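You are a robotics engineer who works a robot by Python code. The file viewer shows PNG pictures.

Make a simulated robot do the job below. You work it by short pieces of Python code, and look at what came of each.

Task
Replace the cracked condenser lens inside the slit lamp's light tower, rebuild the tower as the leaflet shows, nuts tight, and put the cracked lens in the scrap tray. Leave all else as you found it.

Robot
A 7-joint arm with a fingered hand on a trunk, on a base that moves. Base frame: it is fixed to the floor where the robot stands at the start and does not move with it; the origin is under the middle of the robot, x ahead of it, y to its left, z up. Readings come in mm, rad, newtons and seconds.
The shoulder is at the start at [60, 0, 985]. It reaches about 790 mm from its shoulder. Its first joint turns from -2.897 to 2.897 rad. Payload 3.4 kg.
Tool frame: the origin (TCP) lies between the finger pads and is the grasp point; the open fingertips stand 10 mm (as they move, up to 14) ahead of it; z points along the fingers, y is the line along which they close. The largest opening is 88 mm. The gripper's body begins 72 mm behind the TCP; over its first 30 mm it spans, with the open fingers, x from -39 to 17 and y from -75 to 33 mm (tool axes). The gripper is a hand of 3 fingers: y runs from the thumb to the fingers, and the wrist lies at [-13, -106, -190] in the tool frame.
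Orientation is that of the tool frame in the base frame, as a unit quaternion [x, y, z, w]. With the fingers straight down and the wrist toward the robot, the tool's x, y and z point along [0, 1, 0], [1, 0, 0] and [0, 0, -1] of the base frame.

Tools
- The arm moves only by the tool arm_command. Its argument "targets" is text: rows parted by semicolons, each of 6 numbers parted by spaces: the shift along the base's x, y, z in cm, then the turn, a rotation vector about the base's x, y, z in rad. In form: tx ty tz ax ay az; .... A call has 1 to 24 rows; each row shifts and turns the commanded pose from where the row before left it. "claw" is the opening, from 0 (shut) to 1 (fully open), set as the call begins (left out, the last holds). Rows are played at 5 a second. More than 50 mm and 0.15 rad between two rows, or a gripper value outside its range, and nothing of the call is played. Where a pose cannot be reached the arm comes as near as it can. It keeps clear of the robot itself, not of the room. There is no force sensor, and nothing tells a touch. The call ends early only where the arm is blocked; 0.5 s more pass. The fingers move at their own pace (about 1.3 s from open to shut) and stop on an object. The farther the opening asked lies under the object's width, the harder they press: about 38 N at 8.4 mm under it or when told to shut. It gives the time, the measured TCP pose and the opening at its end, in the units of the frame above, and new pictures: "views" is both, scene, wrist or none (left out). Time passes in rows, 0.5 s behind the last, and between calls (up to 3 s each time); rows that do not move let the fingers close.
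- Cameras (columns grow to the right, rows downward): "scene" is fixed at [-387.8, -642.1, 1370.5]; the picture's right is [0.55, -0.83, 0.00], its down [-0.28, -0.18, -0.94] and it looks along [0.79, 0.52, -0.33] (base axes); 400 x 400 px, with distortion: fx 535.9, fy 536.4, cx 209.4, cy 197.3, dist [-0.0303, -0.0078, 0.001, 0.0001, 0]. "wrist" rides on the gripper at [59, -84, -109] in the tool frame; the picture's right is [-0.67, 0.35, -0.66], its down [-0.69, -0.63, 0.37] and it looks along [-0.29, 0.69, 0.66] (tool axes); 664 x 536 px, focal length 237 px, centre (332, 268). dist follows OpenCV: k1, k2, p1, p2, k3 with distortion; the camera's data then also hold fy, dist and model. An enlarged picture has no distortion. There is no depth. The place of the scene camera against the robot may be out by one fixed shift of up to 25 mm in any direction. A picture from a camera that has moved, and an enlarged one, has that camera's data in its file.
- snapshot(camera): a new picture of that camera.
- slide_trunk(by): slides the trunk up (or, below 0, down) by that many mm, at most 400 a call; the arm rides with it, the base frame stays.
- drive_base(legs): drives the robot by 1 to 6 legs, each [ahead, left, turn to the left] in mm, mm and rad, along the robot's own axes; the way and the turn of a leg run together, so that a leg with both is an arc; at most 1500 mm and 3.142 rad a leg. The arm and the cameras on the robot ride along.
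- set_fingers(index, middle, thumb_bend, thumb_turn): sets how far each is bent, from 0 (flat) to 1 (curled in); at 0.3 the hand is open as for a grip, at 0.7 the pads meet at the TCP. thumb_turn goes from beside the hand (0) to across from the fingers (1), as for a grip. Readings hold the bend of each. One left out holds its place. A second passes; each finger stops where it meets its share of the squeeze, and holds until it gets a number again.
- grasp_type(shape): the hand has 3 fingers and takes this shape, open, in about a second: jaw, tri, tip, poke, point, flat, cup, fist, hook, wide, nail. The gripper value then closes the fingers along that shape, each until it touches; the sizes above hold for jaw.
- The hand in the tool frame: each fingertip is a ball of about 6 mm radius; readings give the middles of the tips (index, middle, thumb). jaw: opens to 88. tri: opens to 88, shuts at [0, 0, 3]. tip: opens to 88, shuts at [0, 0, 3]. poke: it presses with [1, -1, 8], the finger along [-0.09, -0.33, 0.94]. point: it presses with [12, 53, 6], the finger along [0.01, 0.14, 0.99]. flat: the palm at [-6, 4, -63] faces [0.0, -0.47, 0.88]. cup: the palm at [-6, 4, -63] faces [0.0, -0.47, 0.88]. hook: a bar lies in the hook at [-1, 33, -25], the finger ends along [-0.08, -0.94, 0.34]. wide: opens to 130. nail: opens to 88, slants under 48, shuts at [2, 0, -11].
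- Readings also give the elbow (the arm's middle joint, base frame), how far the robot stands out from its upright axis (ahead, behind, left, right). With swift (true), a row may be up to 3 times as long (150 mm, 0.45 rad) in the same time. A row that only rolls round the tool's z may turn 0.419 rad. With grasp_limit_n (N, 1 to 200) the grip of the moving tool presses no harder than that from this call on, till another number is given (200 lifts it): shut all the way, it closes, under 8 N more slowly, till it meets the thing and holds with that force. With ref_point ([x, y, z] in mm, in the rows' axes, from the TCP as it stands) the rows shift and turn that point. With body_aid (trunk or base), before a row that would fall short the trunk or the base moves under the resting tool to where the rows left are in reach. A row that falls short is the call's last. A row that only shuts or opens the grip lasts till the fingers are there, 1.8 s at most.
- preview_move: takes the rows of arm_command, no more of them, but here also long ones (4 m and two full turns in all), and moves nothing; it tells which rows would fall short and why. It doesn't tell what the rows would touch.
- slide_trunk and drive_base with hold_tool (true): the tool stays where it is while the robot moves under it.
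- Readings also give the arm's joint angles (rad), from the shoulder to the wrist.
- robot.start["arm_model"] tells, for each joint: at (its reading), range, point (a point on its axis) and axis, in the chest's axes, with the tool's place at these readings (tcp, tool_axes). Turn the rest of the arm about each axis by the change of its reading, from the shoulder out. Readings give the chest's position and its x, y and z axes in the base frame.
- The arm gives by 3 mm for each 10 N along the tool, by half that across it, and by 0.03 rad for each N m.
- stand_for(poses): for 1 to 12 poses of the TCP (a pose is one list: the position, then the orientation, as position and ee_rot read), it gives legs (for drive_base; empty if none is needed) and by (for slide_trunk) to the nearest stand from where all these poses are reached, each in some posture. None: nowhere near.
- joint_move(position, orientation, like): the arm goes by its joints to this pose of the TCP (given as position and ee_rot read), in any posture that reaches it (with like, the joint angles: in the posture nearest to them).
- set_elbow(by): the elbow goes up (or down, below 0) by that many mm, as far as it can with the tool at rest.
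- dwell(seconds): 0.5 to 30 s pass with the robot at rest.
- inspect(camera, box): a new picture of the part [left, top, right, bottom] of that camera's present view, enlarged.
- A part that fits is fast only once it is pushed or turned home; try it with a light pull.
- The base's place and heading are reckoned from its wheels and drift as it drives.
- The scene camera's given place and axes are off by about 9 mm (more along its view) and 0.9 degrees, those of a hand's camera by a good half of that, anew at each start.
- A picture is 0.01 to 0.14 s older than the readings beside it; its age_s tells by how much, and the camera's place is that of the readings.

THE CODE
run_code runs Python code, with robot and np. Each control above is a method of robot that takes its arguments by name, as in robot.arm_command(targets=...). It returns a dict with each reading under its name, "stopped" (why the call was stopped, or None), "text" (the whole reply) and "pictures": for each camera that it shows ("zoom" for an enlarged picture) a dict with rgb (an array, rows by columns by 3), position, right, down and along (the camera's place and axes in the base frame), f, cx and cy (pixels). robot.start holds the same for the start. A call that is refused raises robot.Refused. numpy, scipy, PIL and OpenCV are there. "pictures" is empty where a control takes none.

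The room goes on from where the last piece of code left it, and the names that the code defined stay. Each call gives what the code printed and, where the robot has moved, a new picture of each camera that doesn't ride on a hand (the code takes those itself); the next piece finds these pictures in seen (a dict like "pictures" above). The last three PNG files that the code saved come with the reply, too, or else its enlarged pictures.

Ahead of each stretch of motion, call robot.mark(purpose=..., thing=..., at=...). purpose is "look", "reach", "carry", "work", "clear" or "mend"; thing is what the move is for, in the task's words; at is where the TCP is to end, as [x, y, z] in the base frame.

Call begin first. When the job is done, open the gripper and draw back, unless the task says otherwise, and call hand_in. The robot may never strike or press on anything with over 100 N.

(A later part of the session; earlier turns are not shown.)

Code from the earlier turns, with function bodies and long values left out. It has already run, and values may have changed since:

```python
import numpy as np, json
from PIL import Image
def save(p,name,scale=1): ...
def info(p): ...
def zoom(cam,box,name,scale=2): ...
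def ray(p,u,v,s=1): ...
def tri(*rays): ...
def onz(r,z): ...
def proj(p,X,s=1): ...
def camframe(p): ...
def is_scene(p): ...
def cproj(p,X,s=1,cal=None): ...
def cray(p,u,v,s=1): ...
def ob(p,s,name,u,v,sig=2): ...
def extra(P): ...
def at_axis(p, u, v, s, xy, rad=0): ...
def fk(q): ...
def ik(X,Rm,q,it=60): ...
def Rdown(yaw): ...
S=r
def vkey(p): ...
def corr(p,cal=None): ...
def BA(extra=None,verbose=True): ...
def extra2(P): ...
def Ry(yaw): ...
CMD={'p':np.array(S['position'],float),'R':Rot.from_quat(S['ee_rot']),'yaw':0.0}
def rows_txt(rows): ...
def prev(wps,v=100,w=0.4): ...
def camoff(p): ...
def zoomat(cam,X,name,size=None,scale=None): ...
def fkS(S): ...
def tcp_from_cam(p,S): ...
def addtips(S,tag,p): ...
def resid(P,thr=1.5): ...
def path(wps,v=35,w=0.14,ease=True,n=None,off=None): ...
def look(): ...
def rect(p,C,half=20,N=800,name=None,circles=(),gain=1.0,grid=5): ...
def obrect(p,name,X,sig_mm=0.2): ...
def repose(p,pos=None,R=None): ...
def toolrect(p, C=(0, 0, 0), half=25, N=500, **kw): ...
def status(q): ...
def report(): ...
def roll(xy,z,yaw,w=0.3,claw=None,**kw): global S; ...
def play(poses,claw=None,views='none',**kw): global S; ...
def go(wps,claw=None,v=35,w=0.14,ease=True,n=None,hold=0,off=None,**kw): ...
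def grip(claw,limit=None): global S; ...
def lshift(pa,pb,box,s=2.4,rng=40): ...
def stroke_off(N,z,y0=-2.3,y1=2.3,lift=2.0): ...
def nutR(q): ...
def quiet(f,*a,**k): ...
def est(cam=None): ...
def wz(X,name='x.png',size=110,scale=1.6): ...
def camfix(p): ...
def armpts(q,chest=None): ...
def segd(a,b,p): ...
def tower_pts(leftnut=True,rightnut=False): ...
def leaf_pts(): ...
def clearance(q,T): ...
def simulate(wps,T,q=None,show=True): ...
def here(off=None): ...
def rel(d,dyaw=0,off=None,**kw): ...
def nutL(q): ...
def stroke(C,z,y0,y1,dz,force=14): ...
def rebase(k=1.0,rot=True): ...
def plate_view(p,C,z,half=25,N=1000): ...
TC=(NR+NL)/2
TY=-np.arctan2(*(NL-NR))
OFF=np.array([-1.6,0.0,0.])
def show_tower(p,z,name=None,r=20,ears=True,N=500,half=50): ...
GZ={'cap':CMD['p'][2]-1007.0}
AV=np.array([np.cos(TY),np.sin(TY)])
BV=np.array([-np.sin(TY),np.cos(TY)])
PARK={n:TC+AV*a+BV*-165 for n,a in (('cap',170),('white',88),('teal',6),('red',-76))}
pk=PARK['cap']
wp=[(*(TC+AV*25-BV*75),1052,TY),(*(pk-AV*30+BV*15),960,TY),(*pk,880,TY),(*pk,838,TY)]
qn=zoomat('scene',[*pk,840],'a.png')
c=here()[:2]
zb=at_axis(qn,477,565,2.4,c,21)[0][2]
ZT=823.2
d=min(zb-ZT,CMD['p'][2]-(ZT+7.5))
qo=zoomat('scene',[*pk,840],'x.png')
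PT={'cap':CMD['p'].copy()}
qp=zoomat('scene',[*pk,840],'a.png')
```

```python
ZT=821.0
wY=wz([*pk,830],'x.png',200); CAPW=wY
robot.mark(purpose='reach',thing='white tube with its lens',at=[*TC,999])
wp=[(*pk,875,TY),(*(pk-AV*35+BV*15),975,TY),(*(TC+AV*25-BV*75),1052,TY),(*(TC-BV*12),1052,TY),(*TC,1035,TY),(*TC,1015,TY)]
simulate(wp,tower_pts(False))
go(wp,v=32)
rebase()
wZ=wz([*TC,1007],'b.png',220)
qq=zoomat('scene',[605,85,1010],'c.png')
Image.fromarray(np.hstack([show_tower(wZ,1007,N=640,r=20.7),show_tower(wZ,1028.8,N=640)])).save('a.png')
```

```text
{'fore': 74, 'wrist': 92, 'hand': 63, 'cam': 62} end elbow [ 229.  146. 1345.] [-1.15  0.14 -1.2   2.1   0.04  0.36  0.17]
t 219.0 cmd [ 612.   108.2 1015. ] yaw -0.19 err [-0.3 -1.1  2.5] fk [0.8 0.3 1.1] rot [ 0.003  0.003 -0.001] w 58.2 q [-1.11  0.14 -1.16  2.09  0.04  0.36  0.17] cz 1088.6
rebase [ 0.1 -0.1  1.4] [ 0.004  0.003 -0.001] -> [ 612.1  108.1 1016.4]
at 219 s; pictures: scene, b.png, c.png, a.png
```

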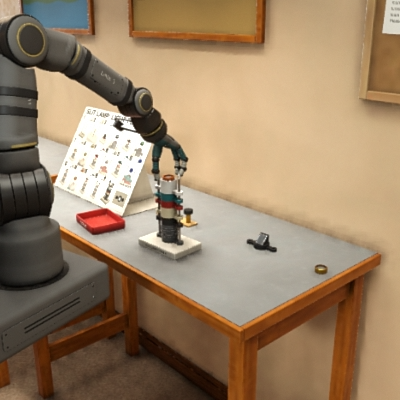

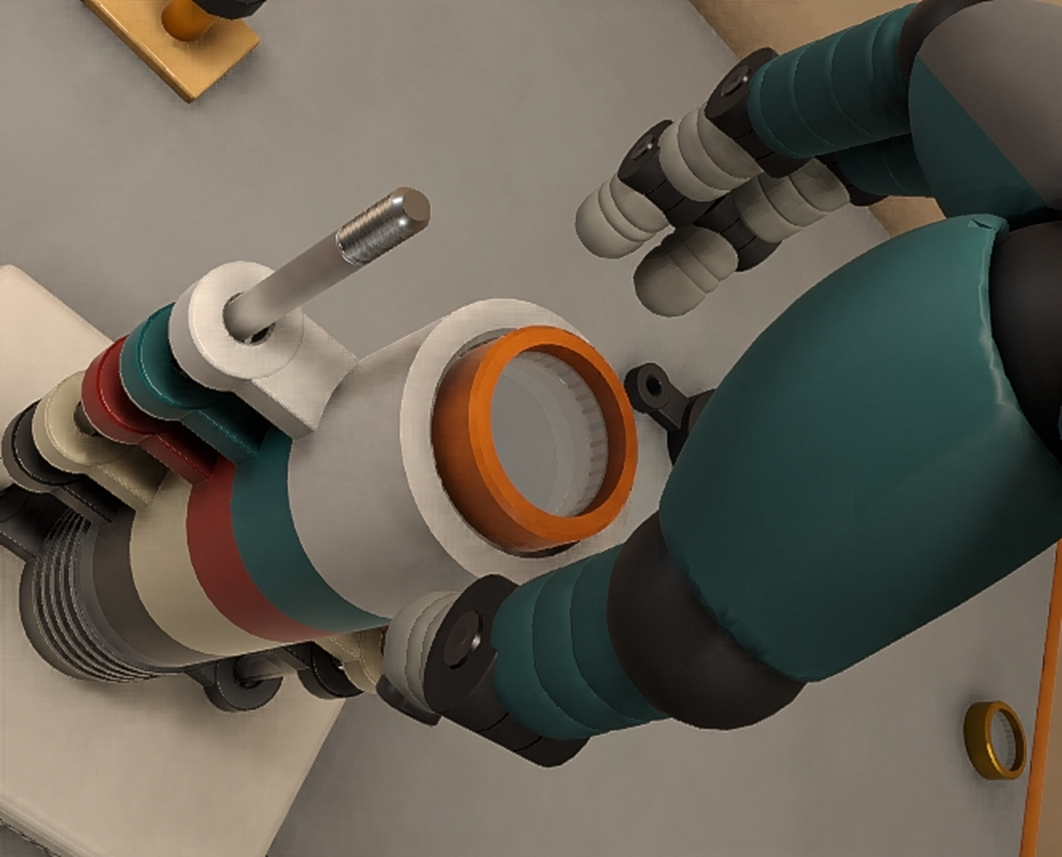

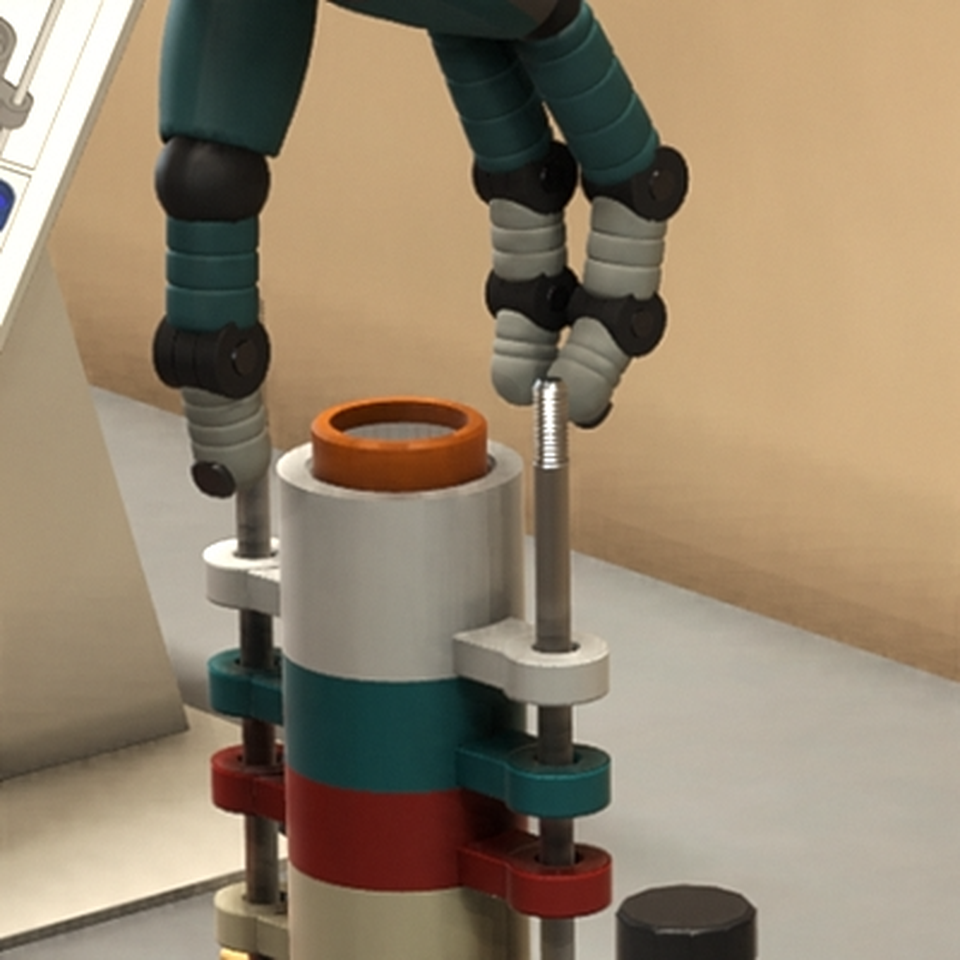

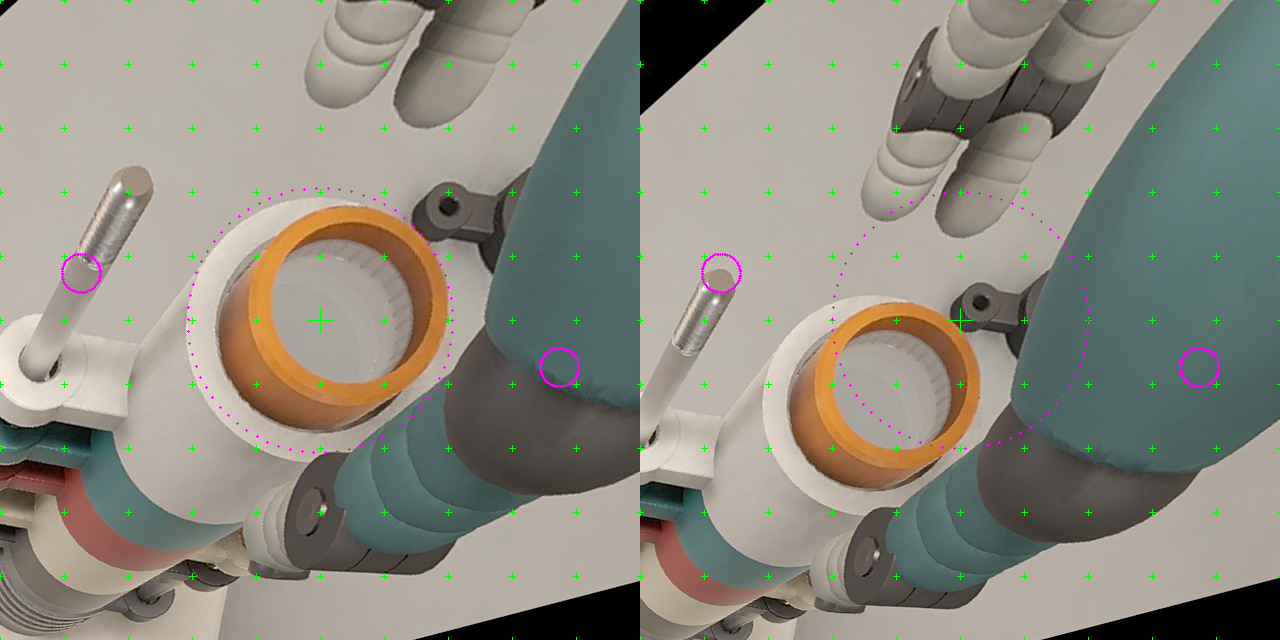

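```python
TCg=TC+[-0.9,0.0]
go([(*TCg,998.5,TY)],v=10)
grip(0.0,14)
rebase(); GZ['white']=CMD['p'][2]-974.6
wa0=wz([*TC,1000],'x.png',220)
robot.mark(purpose='carry',thing='white tube with its lens to the table',at=[*PARK['white'],ZT+GZ['white']])
go([(*TCg,1030,TY)],v=9)
qr=zoomat('scene',[605,85,1010],'a.png')
wa1=wz([*TC,1030],'b.png',220)
print('rod tip',lshift(qq,qr,(528,370,570,420)))
```

```text
t 219.8 cmd [611.1 108.2 998.5] yaw -0.19 err [ 0.  -1.   0.1] fk [ 0.   0.4 -0.8] rot [-0.002 -0.001 -0.001] w 58.2 q [-1.05  0.18 -1.09  2.13  0.1   0.3   0.12] cz 1088.6
t 221.4 cmd [611.1 108.2 998.5] yaw -0.19 err [ 0.2 -0.9  0. ] fk [ 0.3  0.4 -0.7] rot [-0.002 -0.004 -0.001] w 35.4 q [-1.05  0.18 -1.09  2.13  0.1   0.3   0.12] cz 1088.6
   tips [[5.2, 23.5, 2.5], [-9.7, 24.1, 3.6], [0.2, -24.1, 2.3]]
rebase [-0.1  0.2 -0.5] [-0.004 -0.002 -0.001] -> [611.  108.5 998. ]
t 222.8 cmd [ 611.1  108.2 1030. ] yaw -0.19 err [-0.1 -0.9  0. ] fk [ 0.4 -1.7  0.6] rot [ 0.003 -0.    -0.001] w 34.7 q [-1.23  0.09 -1.27  2.07 -0.06  0.41  0.24] cz 1089.2
rod tip [ 0.   -0.1   0.76]
at 223 s; pictures: scene, x.png, a.png, b.png
```

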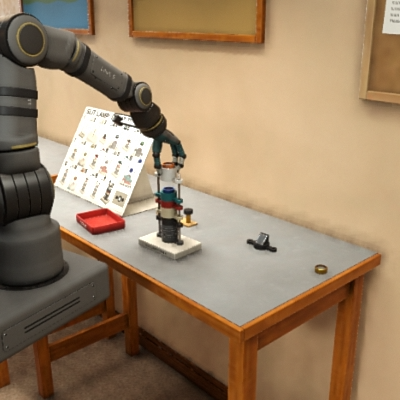

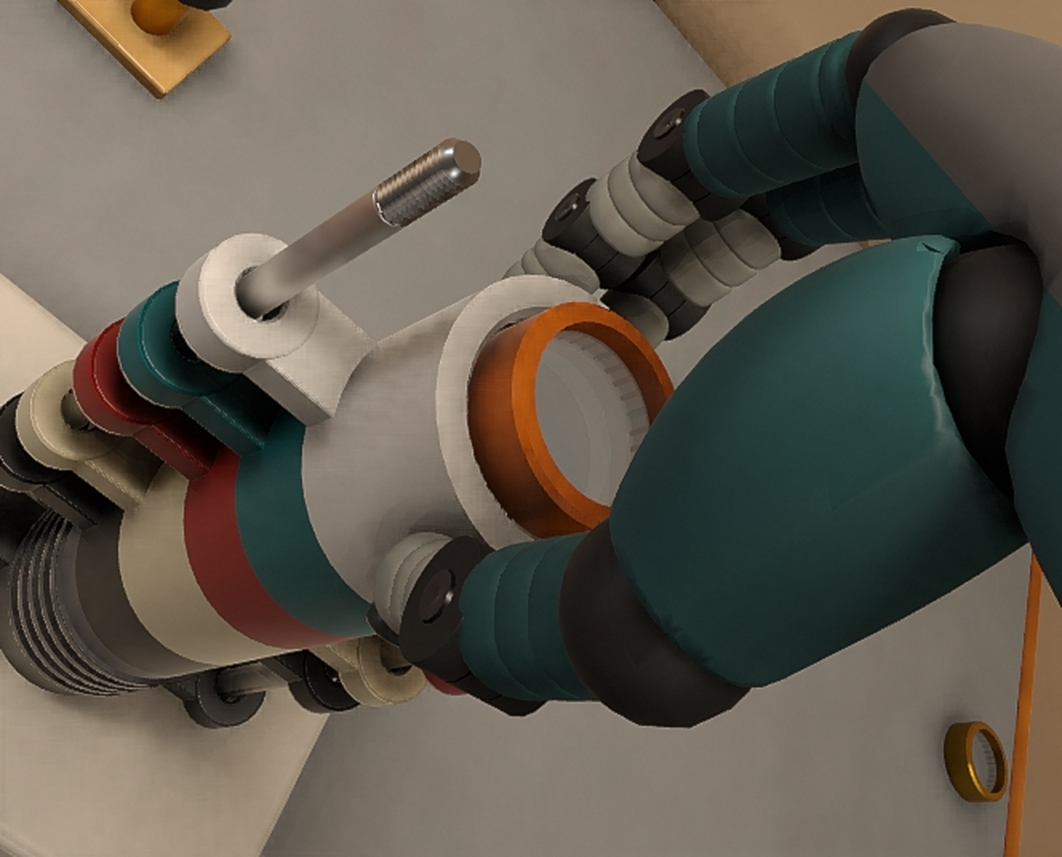

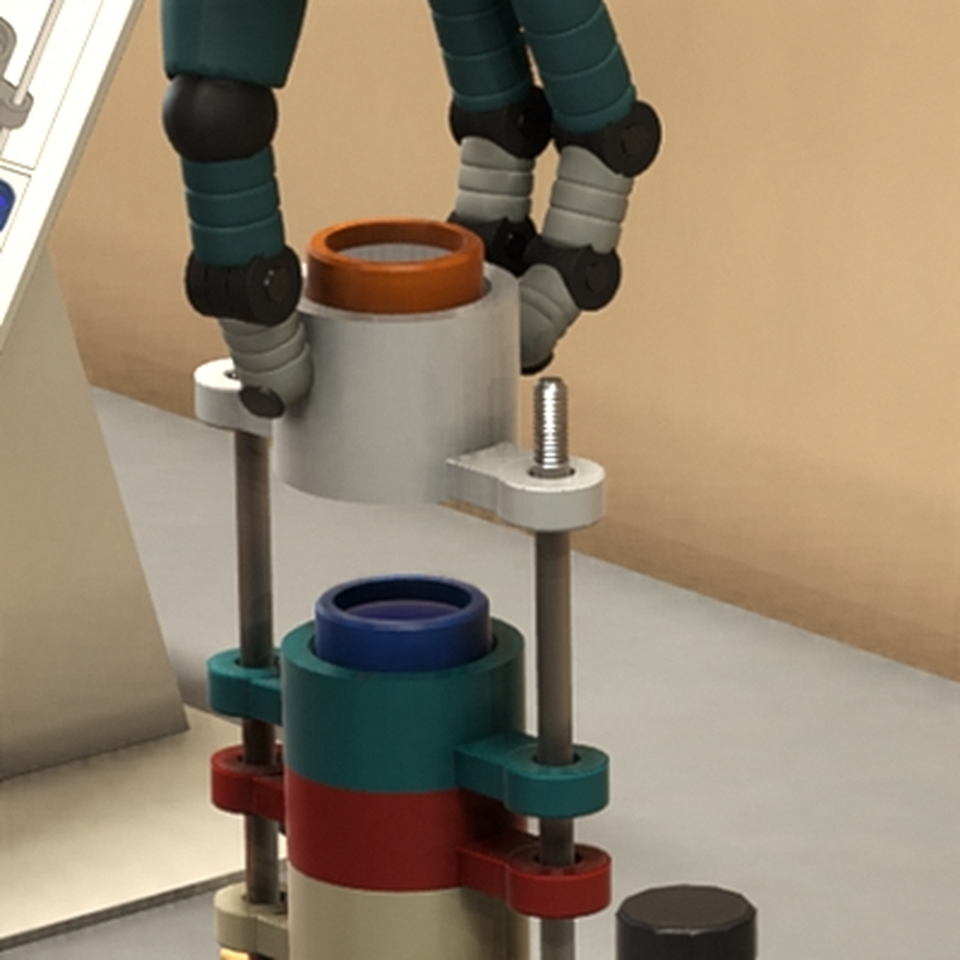

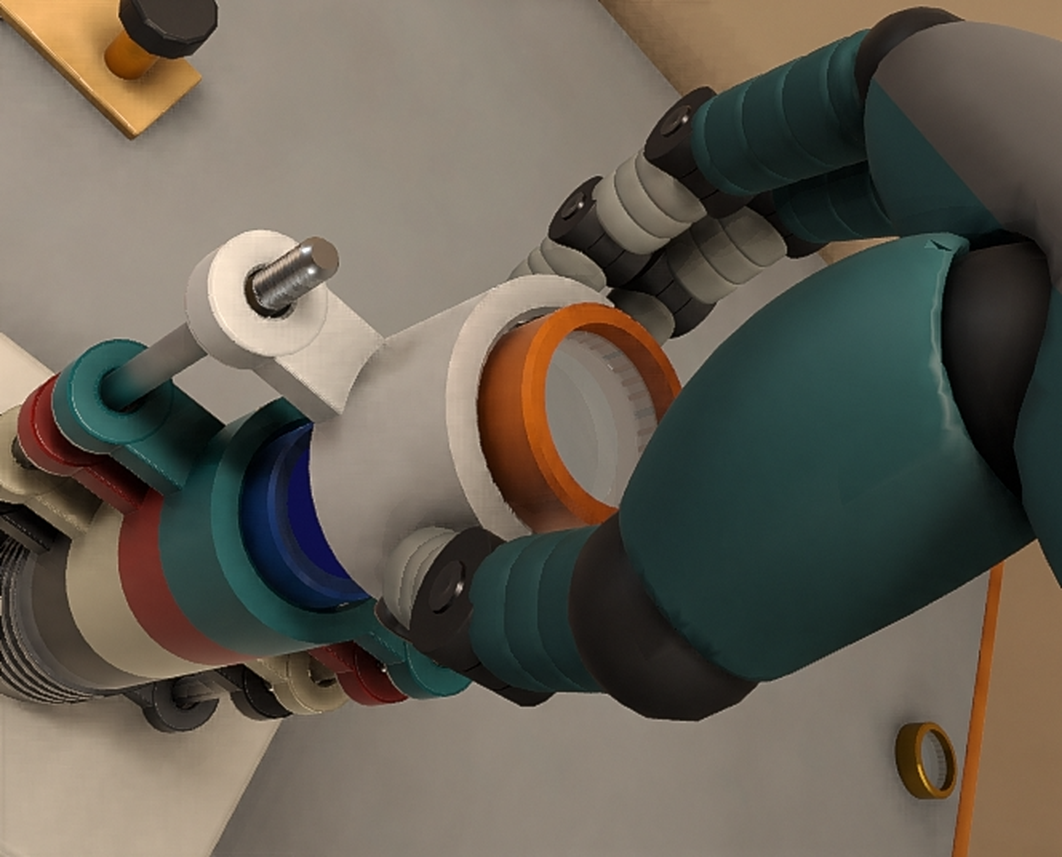

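```python
def carry_out(name,gz,zclear):
    pk=PARK[name]
    go([(*TCg,zclear-4,TY)],v=10)
    wp=[(*TCg,zclear,TY),(*(TC+(pk-TC)@AV*0.15*AV-BV*85),zclear+2,TY),(*(TC+(pk-TC)*0.9),965,TY),(*pk,885,TY),(*pk,ZT+gz+6,TY)]
    simulate(wp,tower_pts(False))
    go(wp,v=30)
    rebase()
    return zoomat('scene',[*pk,840],'a.png')
qs=carry_out('white',GZ['white'],1028.8+GZ['white']+11)
wb=wz([*PARK['white'],835],'b.png',200)
```

```text
t 224.2 cmd [ 611.1  108.2 1059.2] yaw -0.19 err [ 0.3 -1.3  1. ] fk [ 0.  -1.6  1.1] rot [ 0.003  0.003 -0.003] w 34.8 q [-1.33 -0.06 -1.3   2.02 -0.36  0.53  0.46] cz 1089.2
{'fore': 95, 'wrist': 79, 'hand': 88, 'cam': 32} end elbow [ 323.  -45. 1242.] [-2.22 -0.84 -2.53  1.73 -1.36  0.19  0.87]
t 227.3 cmd [666.4 -70.7 850.4] yaw -0.19 err [-0.8 -0.1 -0.5] fk [-0.5 -0.7 -0.2] rot [ 0.007  0.004 -0.003] w 34.8 q [-2.1  -0.91 -2.38  1.74 -1.49  0.28  0.91] cz 1089.2
rebase [-1.2 -0.3 -0.4] [ 0.005  0.003 -0.002] -> [665.2 -71.  850. ]
at 227 s; pictures: scene, a.png, b.png
```

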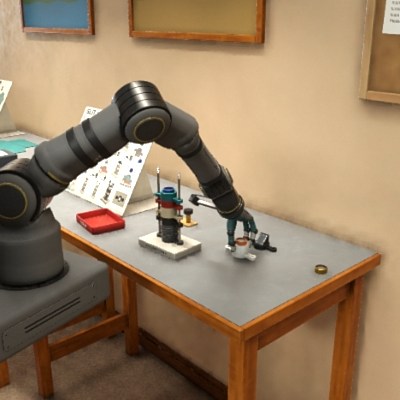

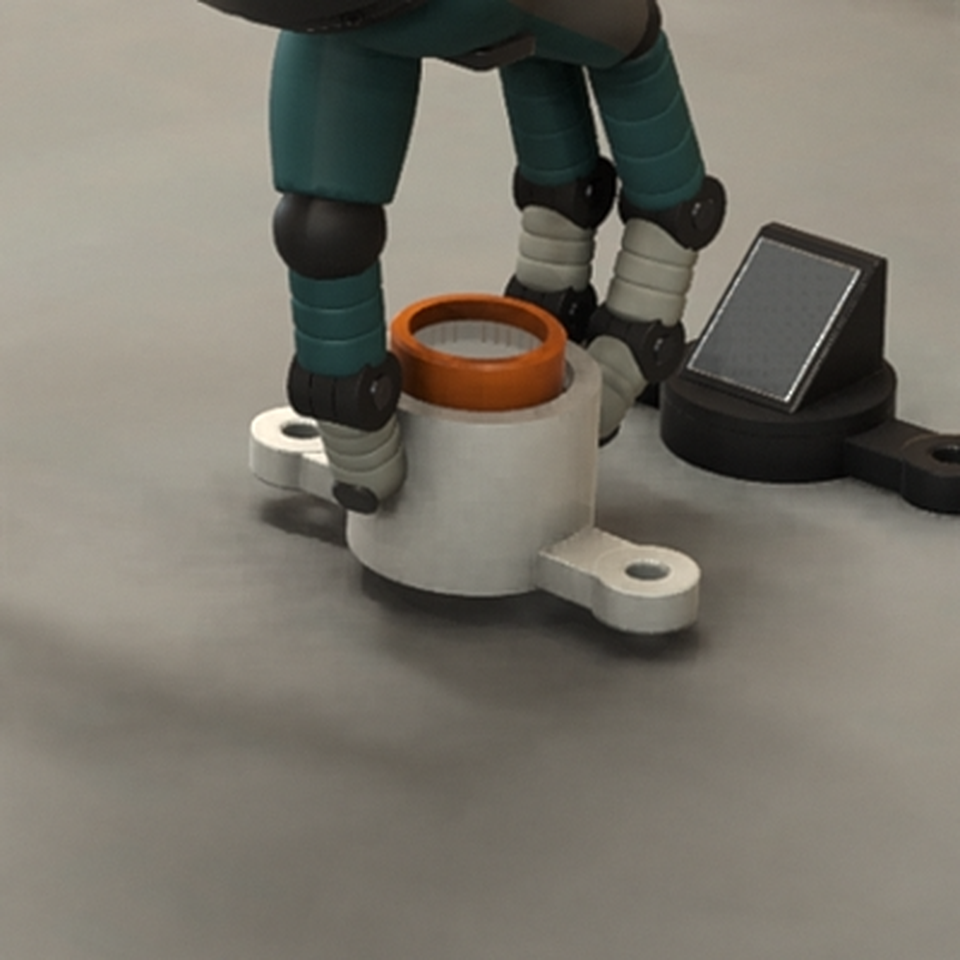

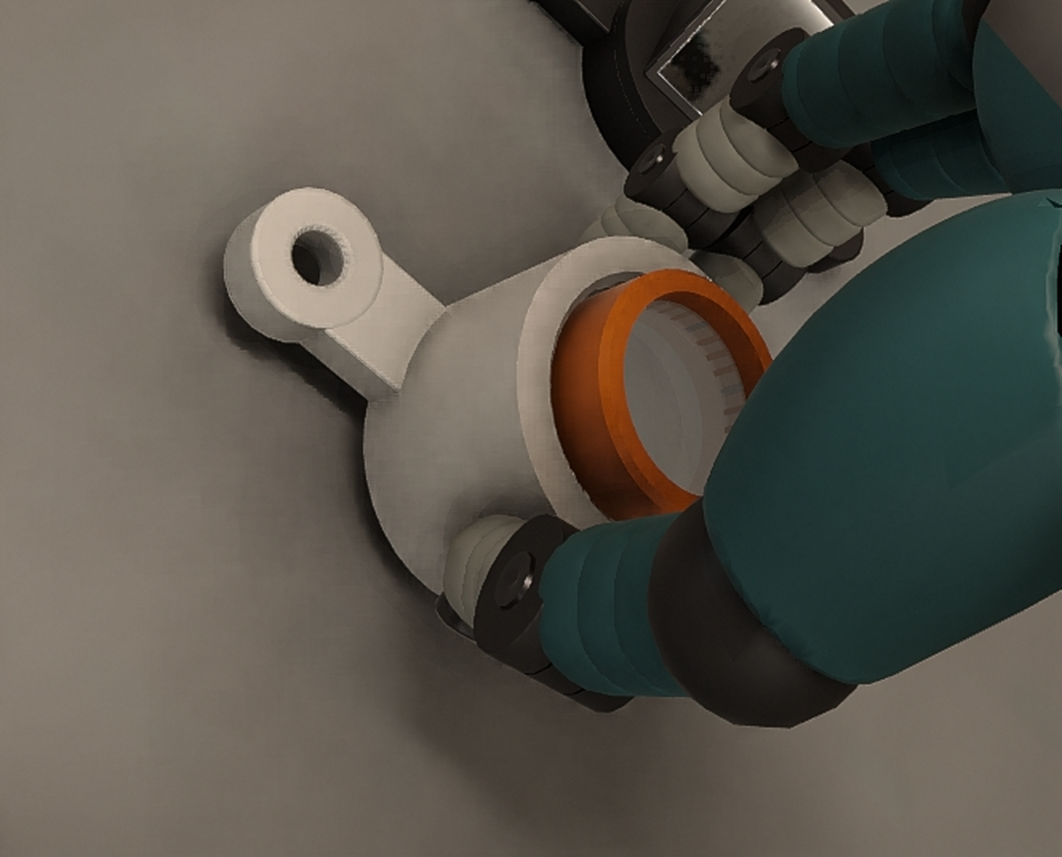

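```python
c=here()[:2]; zb=at_axis(qs,467,596,2.4,c,20.7)[0][2]; print(zb,CMD['p'][2]-zb, 'cap bottom',at_axis(qs,773,482,2.4,PT['cap'][:2]+[-0.3,-1.6],21))
def put_down(name,d,ref,box,claw=0.66):
    pk=PARK[name]
    rel([0,0,-d],v=3,ease=False)
    qa_=zoomat('scene',[*pk,840],'x.png'); print('down',lshift(ref,qa_,box))
    robot.mark(purpose='clear',thing=name+' ring on the table',at=[*pk,880])
    grip(claw); rebase(); PT[name]=CMD['p'].copy()
    qb_=zoomat('scene',[*pk,840],'a.png'); print('released',lshift(ref,qb_,box))
    return qb_
qt=put_down('white',zb-ZT+0.2,qs,(585,535,710,640))
def back_path(pk,z):
    return [(*pk,885,TY),(*(TC+(pk-TC)*0.9),970,TY),(*(TC+(pk-TC)@AV*0.15*AV-BV*85),1052,TY),(*(TC-BV*12),1052,TY),(*TC,1035,TY),(*TC,z,TY)]
def out_path(pk,z):
    return [(*TC,z,TY),(*(TC+(pk-TC)@AV*0.15*AV-BV*85),z+2,TY),(*(TC+(pk-TC)*0.9),965,TY),(*pk,885,TY),(*pk,836,TY)]
q_=simulate(back_path(PARK['white'],970),tower_pts(False))
for a,b in ((6,-165),(-76,-165),(60,-275),(-20,-275)):
    pk=TC+AV*a+BV*b; print(a,b,end=' '); simulate(back_path(PARK['white'],970)+out_path(pk,1055),tower_pts(False))
```

```text
827.8 22.18449767354059 cap bottom (array([728.6, -96.9, 821.7]), 0.6)
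t 228.3 cmd [665.2 -71.  843. ] yaw -0.2 err [ 0.7  0.3 -0.5] fk [ 1.3 -1.4  1.6] rot [-0.002 -0.001  0.   ] w 33.9 q [-2.06 -0.96 -2.32  1.74 -1.62  0.33  0.97] cz 1089.0
down [ 0.47 -4.34  0.96]
t 229.6 cmd [665.2 -71.  843. ] yaw -0.2 err [ 0.6  0.3 -0.3] fk [ 1.3 -1.4  1.7] rot [-0.002 -0.004  0.   ] w 57.8 q [-2.06 -0.96 -2.32  1.74 -1.62  0.33  0.97] cz 1089.1
   tips [[4.9, 34.7, 3.1], [-9.2, 33.9, 3.1], [-0.3, -36.1, 3.0]]
rebase [ 0.3 -0.6  1. ] [-0.002 -0.003  0.   ] -> [665.5 -71.6 844. ]
released [ 0.38 -4.54  0.94]
{'fore': 96, 'wrist': 80, 'hand': 24, 'cam': 33} end elbow [ 256.   42. 1331.] [-2.09 -0.34 -1.99  2.15 -1.2   0.44  1.19]
6 -165 {'fore': 96, 'wrist': 80, 'hand': 29, 'cam': 33} end elbow [ 264.  -79. 1248.] [-1.86 -0.83 -2.28  2.1  -2.18  0.3   1.53]
-76 -165 {'fore': 96, 'wrist': 80, 'hand': 29, 'cam': 33} end elbow [ 252.  -25. 1301.] [-1.93 -0.52 -2.51  2.41 -0.07 -0.28 -0.48]
60 -275 {'fore': 96, 'wrist': 80, 'hand': 28, 'cam': 33} end elbow [ 252. -118. 1192.] [-1.77 -1.08 -2.23  1.65 -1.27  0.32  0.33]
-20 -275 {'fore': 96, 'wrist': 80, 'hand': 26, 'cam': 33} end elbow [ 213.  -99. 1241.] [-1.61 -0.86 -2.32  1.99 -1.47  0.11  0.57]
at 230 s; pictures: scene, x.png, a.png
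```

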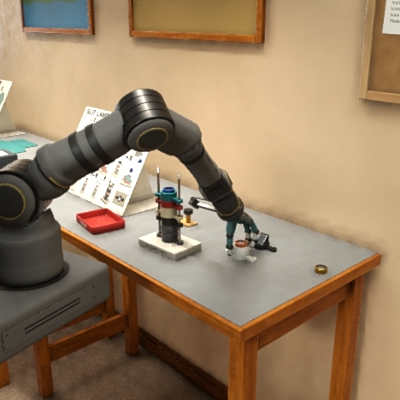

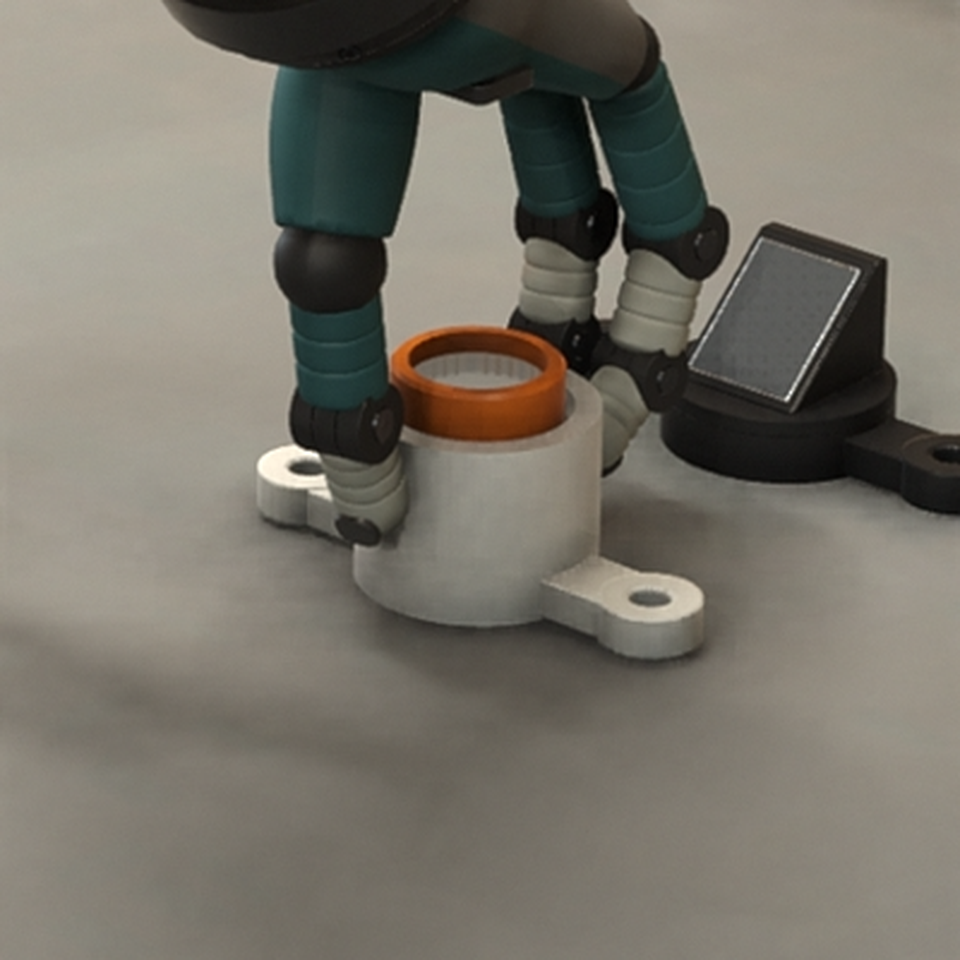

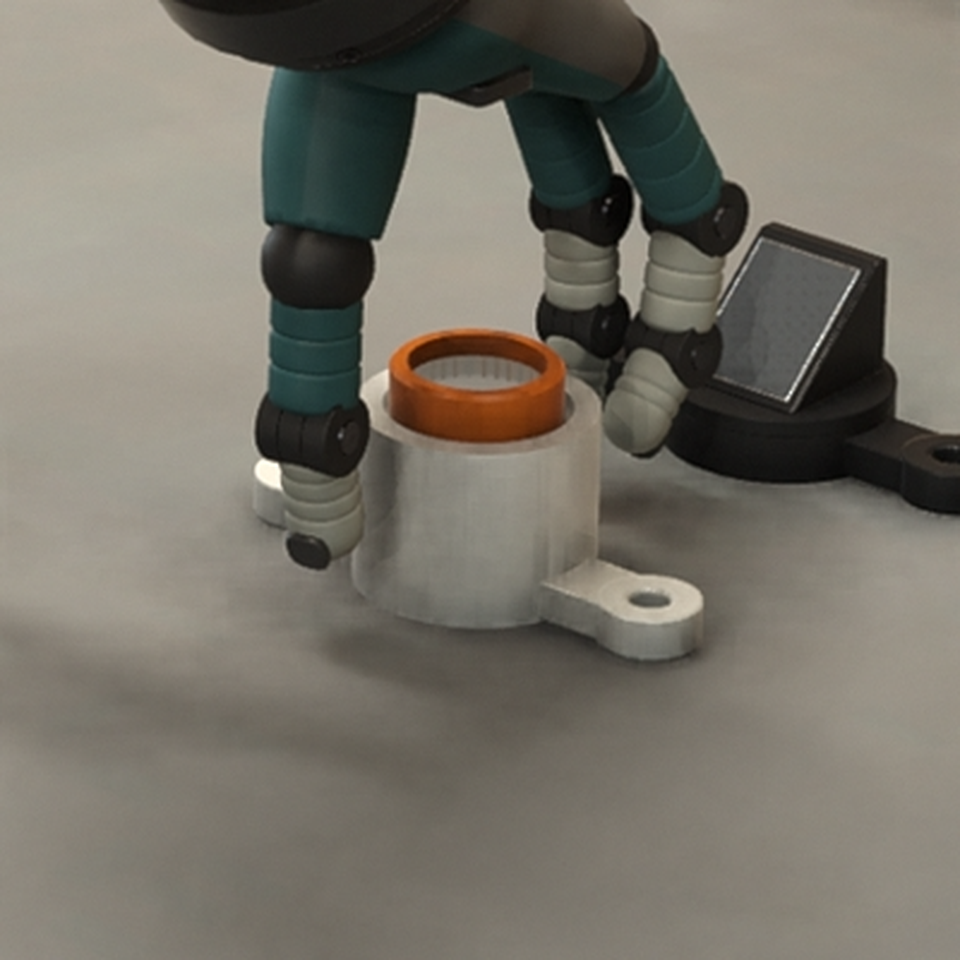

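```python
ZT=821.7
WHITEW=wz([*PARK['white'],835],'x.png',200)
robot.mark(purpose='reach',thing='teal ring with the blue filter',at=[*TC,969])
pk=PARK['white']
go([(*pk,890,TY),(*(TC+(pk-TC)*0.9),970,TY),(*(TC+(pk-TC)@AV*0.15*AV-BV*85),1052,TY),(*(TCg-BV*15),1056,TY),(*TCg,1054,TY)],v=32)
rebase()
def trunk(by):
    global S
    S=robot.slide_trunk(by=by); CMD['p']=CMD['p']+[0,0,by]; report()
trunk(-72)
rebase()
wc=wz([*TC,975],'b.png',220)
qu=zoomat('scene',[605,85,1010],'c.png')
Image.fromarray(np.hstack([show_tower(wc,974.6,N=640,r=20.7),show_tower(wc,1028.8,N=640)])).save('a.png')
```

```text
t 232.6 cmd [ 611.1  108.2 1054. ] yaw -0.19 err [ 0.   3.  -1.1] fk [ 2.3  2.2 -1.5] rot [ 0.001 -0.002  0.005] w 58.0 q [-1.67 -0.37 -1.48  2.03 -0.92  0.67  0.88] cz 1088.1
rebase [ 0.9  3.2 -1.5] [-0.001 -0.001  0.004] -> [ 612.   111.4 1052.5]
t 234.1 cmd [612.  111.4 980.5] yaw -0.19 err [0.3 0.  1.2] fk [ 0.2 -0.5  0.7] rot [ 0.002 -0.     0.002] w 58.0 q [-1.67 -0.37 -1.48  2.03 -0.93  0.67  0.88] cz 1017.1
rebase [-0.2  0.1  0.6] [ 0.001 -0.001  0.001] -> [611.8 111.5 981.1]
at 234 s; pictures: scene, b.png, c.png, a.png
```

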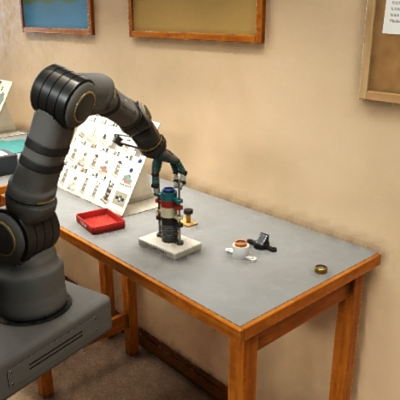

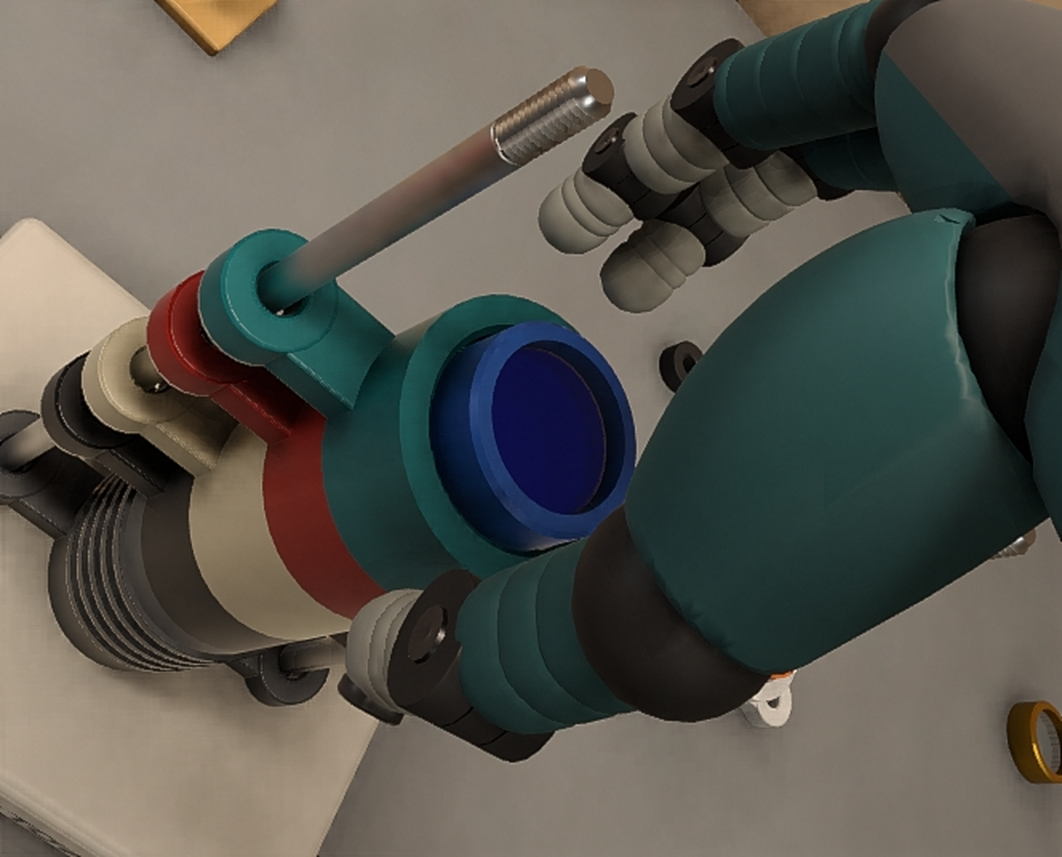

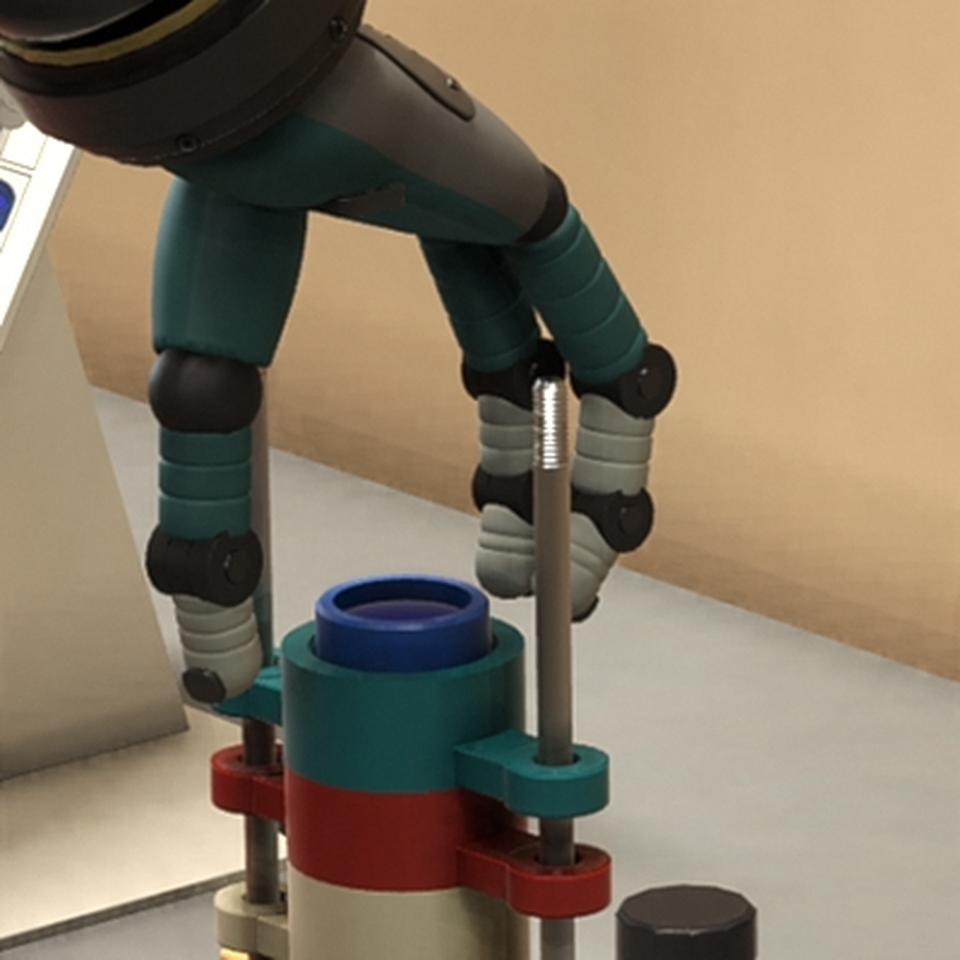

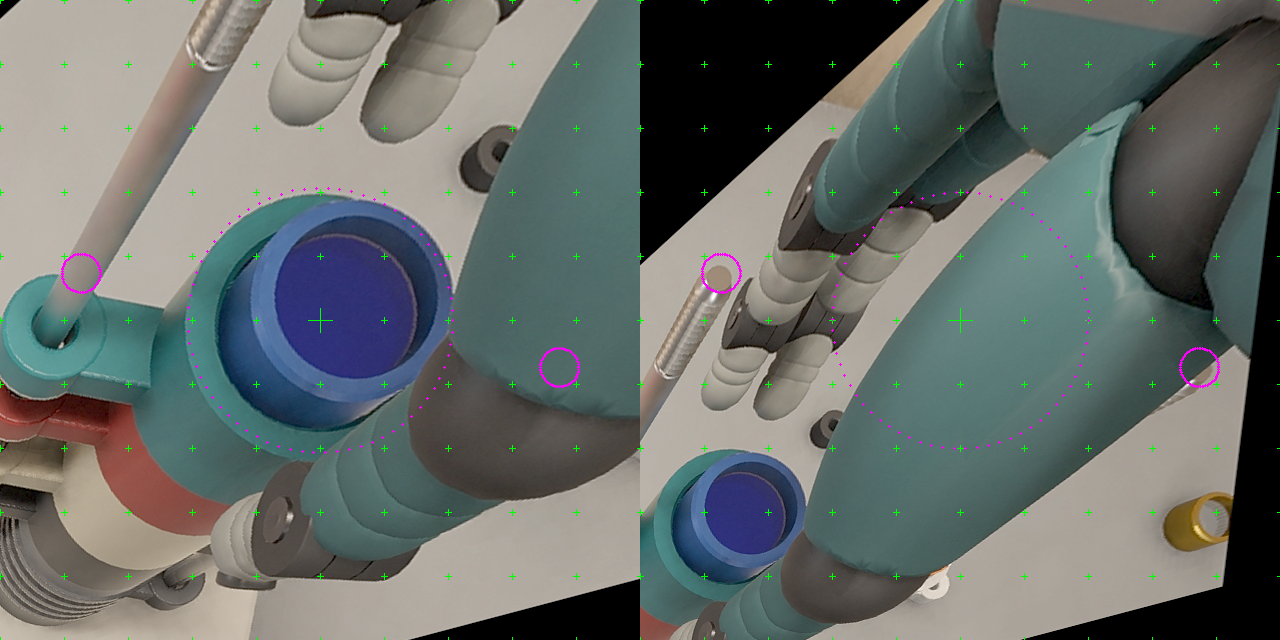

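```python
TCg=TC+[-0.8,0.2]
go([(*TCg,969.0,TY)],v=6)
rebase()
if np.linalg.norm(here()[:2]-TCg)>0.8: go([(*TCg,969.0,TY)],claw=0.0,n=1,hold=3,grasp_limit_n=14)
else: grip(0.0,14)
print(S['fingertips'])
rebase(); GZ['teal']=CMD['p'][2]-955.0
robot.mark(purpose='carry',thing='teal ring with the blue filter to the table',at=[*PARK['teal'],ZT+GZ['teal']])
go([(*TCg,1005,TY)],v=9)
rebase()
qv=zoomat('scene',[605,85,1010],'a.png')
wd=wz([*TC,1000],'b.png',220)
print('rod tip',lshift(qr,qv,(528,370,570,420)))
```

```text
t 235.3 cmd [611.2 108.4 969. ] yaw -0.19 err [ 0.3 -1.2 -0.4] fk [ 0.3 -1.  -0.5] rot [ 0.001 -0.004 -0.003] w 58.0 q [-1.7  -0.35 -1.53  2.06 -0.94  0.63  0.91] cz 1017.1
rebase [ 0.2 -0.8 -0.6] [-0.001 -0.003 -0.004] -> [611.3 107.7 968.4]
t 237.1 cmd [611.3 107.7 968.4] yaw -0.2 err [ 0.4 -0.3  0.1] fk [ 0.4 -0.1  0.1] rot [ 0.002 -0.002  0.   ] w 33.8 q [-1.7  -0.35 -1.53  2.06 -0.94  0.63  0.91] cz 1017.1
   tips [[6.4, 22.8, 2.9], [-10.0, 22.7, 2.8], [0.9, -24.7, 3.0]]
[[6.4, 22.8, 2.9], [-10.0, 22.7, 2.8], [0.9, -24.7, 3.0]]
rebase [ 0.2  0.2 -0. ] [ 0. -0. -0.] -> [611.5 107.9 968.3]
t 238.8 cmd [ 611.2  108.4 1005. ] yaw -0.19 err [1.1 1.  0. ] fk [ 0.7 -0.   0.6] rot [0.002 0.007 0.001] w 33.7 q [-1.61 -0.39 -1.39  1.98 -0.88  0.75  0.82] cz 1017.1
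rebase [0.1 0.5 0. ] [0.001 0.006 0.   ] -> [ 611.3  108.9 1005. ]
rod tip [ 0.   -0.    0.67]
at 239 s; pictures: scene, a.png, b.png
```

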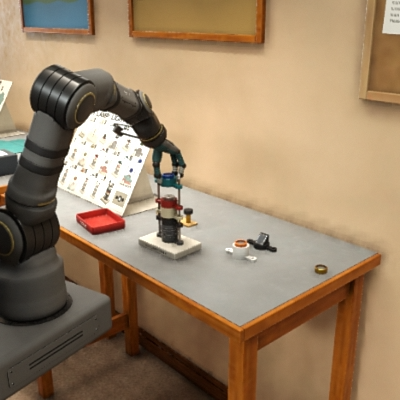

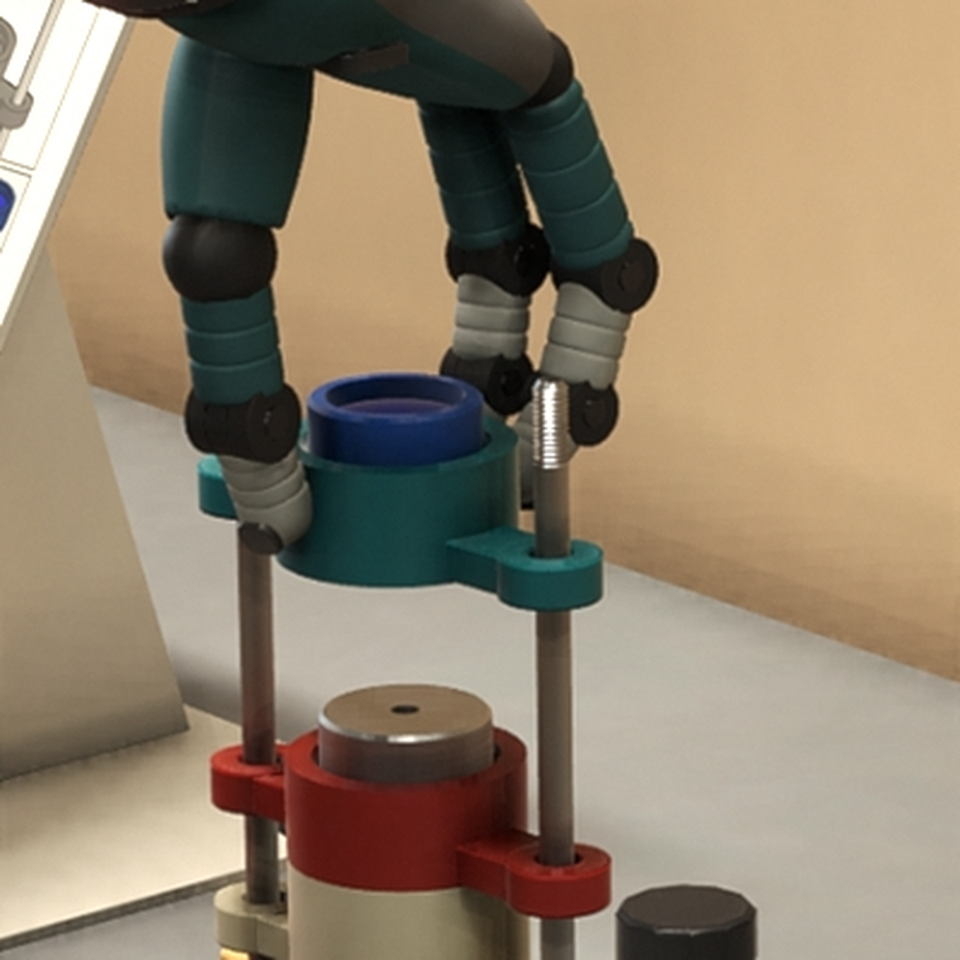

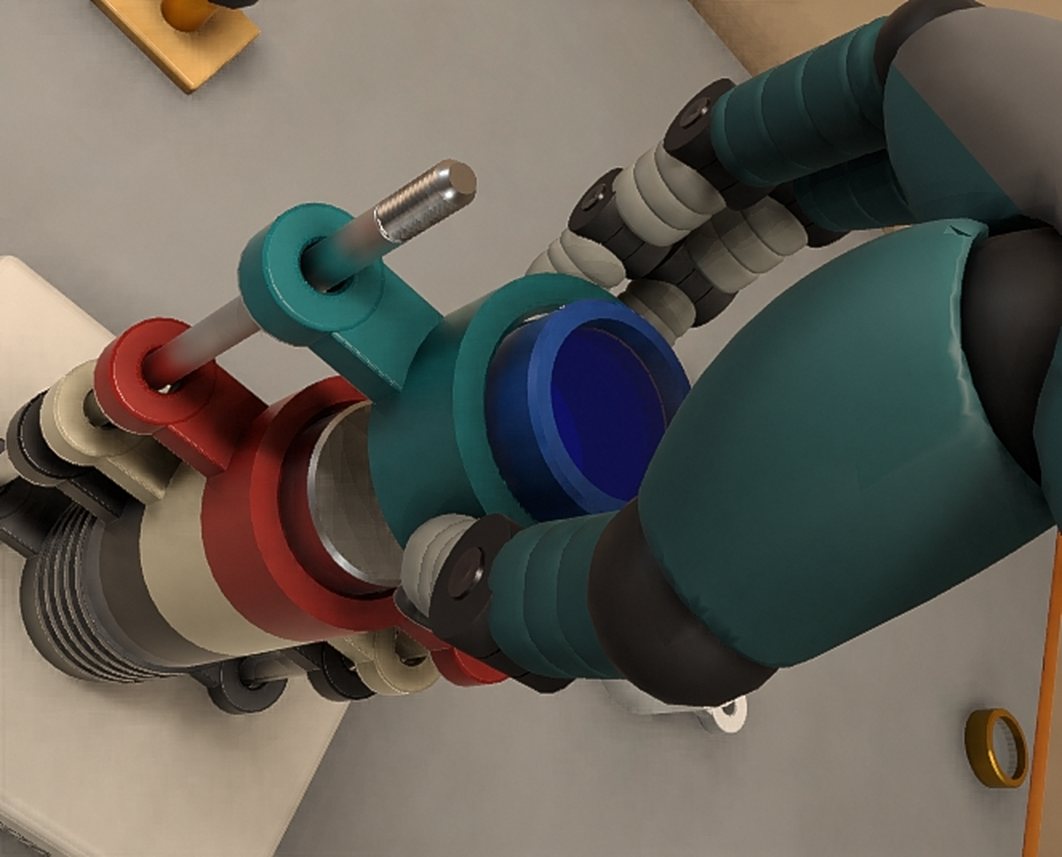

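```python
def path(wps,v=35,w=0.14,ease=True,n=None,off=None):
    off=OFF if off is None else off
    vs=[x[4] if len(x)>4 else v for x in wps]
    W=np.array([np.r_[CMD['p']+CMD['R'].apply(off),CMD['yaw']]]+[np.array(x[:4],float) for x in wps])
    seg=np.array([max(np.linalg.norm(W[i+1,:3]-W[i,:3])/vs[i],abs(W[i+1,3]-W[i,3])/w,1e-6) for i in range(len(W)-1)])
    s=np.r_[0,np.cumsum(seg)]; L=s[-1]
    N=n or max(1,int(np.ceil(L+(1.2 if ease and L>2.8 else 0))))
    wt=np.ones(N)
    if ease and N>=4 and L>2.8: wt[0]=wt[-1]=0.45
    t=np.cumsum(wt)/wt.sum()*L
    Q=np.array([[np.interp(x,s,W[:,j]) for j in range(4)] for x in t])
    for q in Q: q[:3]-=Ry(q[3]).apply(off)
    return Q
def carry_out(name,gz):
    pk=PARK[name]; zc=1028.8+gz+16
    wp=[(*TCg,zc-6,TY,10),(*(TCg-BV*2),zc,TY,12),(*(TC+(pk-TC)@AV*0.15*AV-BV*90),zc+2,TY,28),(*(TC+(pk-TC)*0.93),965,TY),(*pk,885,TY),(*pk,ZT+gz+6,TY,22)]
    simulate(wp,tower_pts(False))
    go(wp,v=32)
    rebase()
    return zoomat('scene',[*pk,840],'a.png')
qs=carry_out('teal',GZ['teal'])
wb=wz([*PARK['teal'],835],'b.png',200)
```

```text
{'fore': 125, 'wrist': 109, 'hand': 63, 'cam': 72} end elbow [ 226.  -57. 1212.] [-1.67 -0.67 -2.02  2.12 -1.48  0.32  0.91]
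t 242.9 cmd [585.9 -54.8 841. ] yaw -0.19 err [2.2 0.5 2.2] fk [ 2.1 -1.   1.5] rot [-0.    -0.003  0.004] w 32.6 q [-1.64 -0.69 -1.99  2.12 -1.49  0.35  0.9 ] cz 1015.6
rebase [1.2 0.2 1.3] [-0.001 -0.002  0.003] -> [587.1 -54.6 842.3]
at 243 s; pictures: scene, a.png, b.png
```

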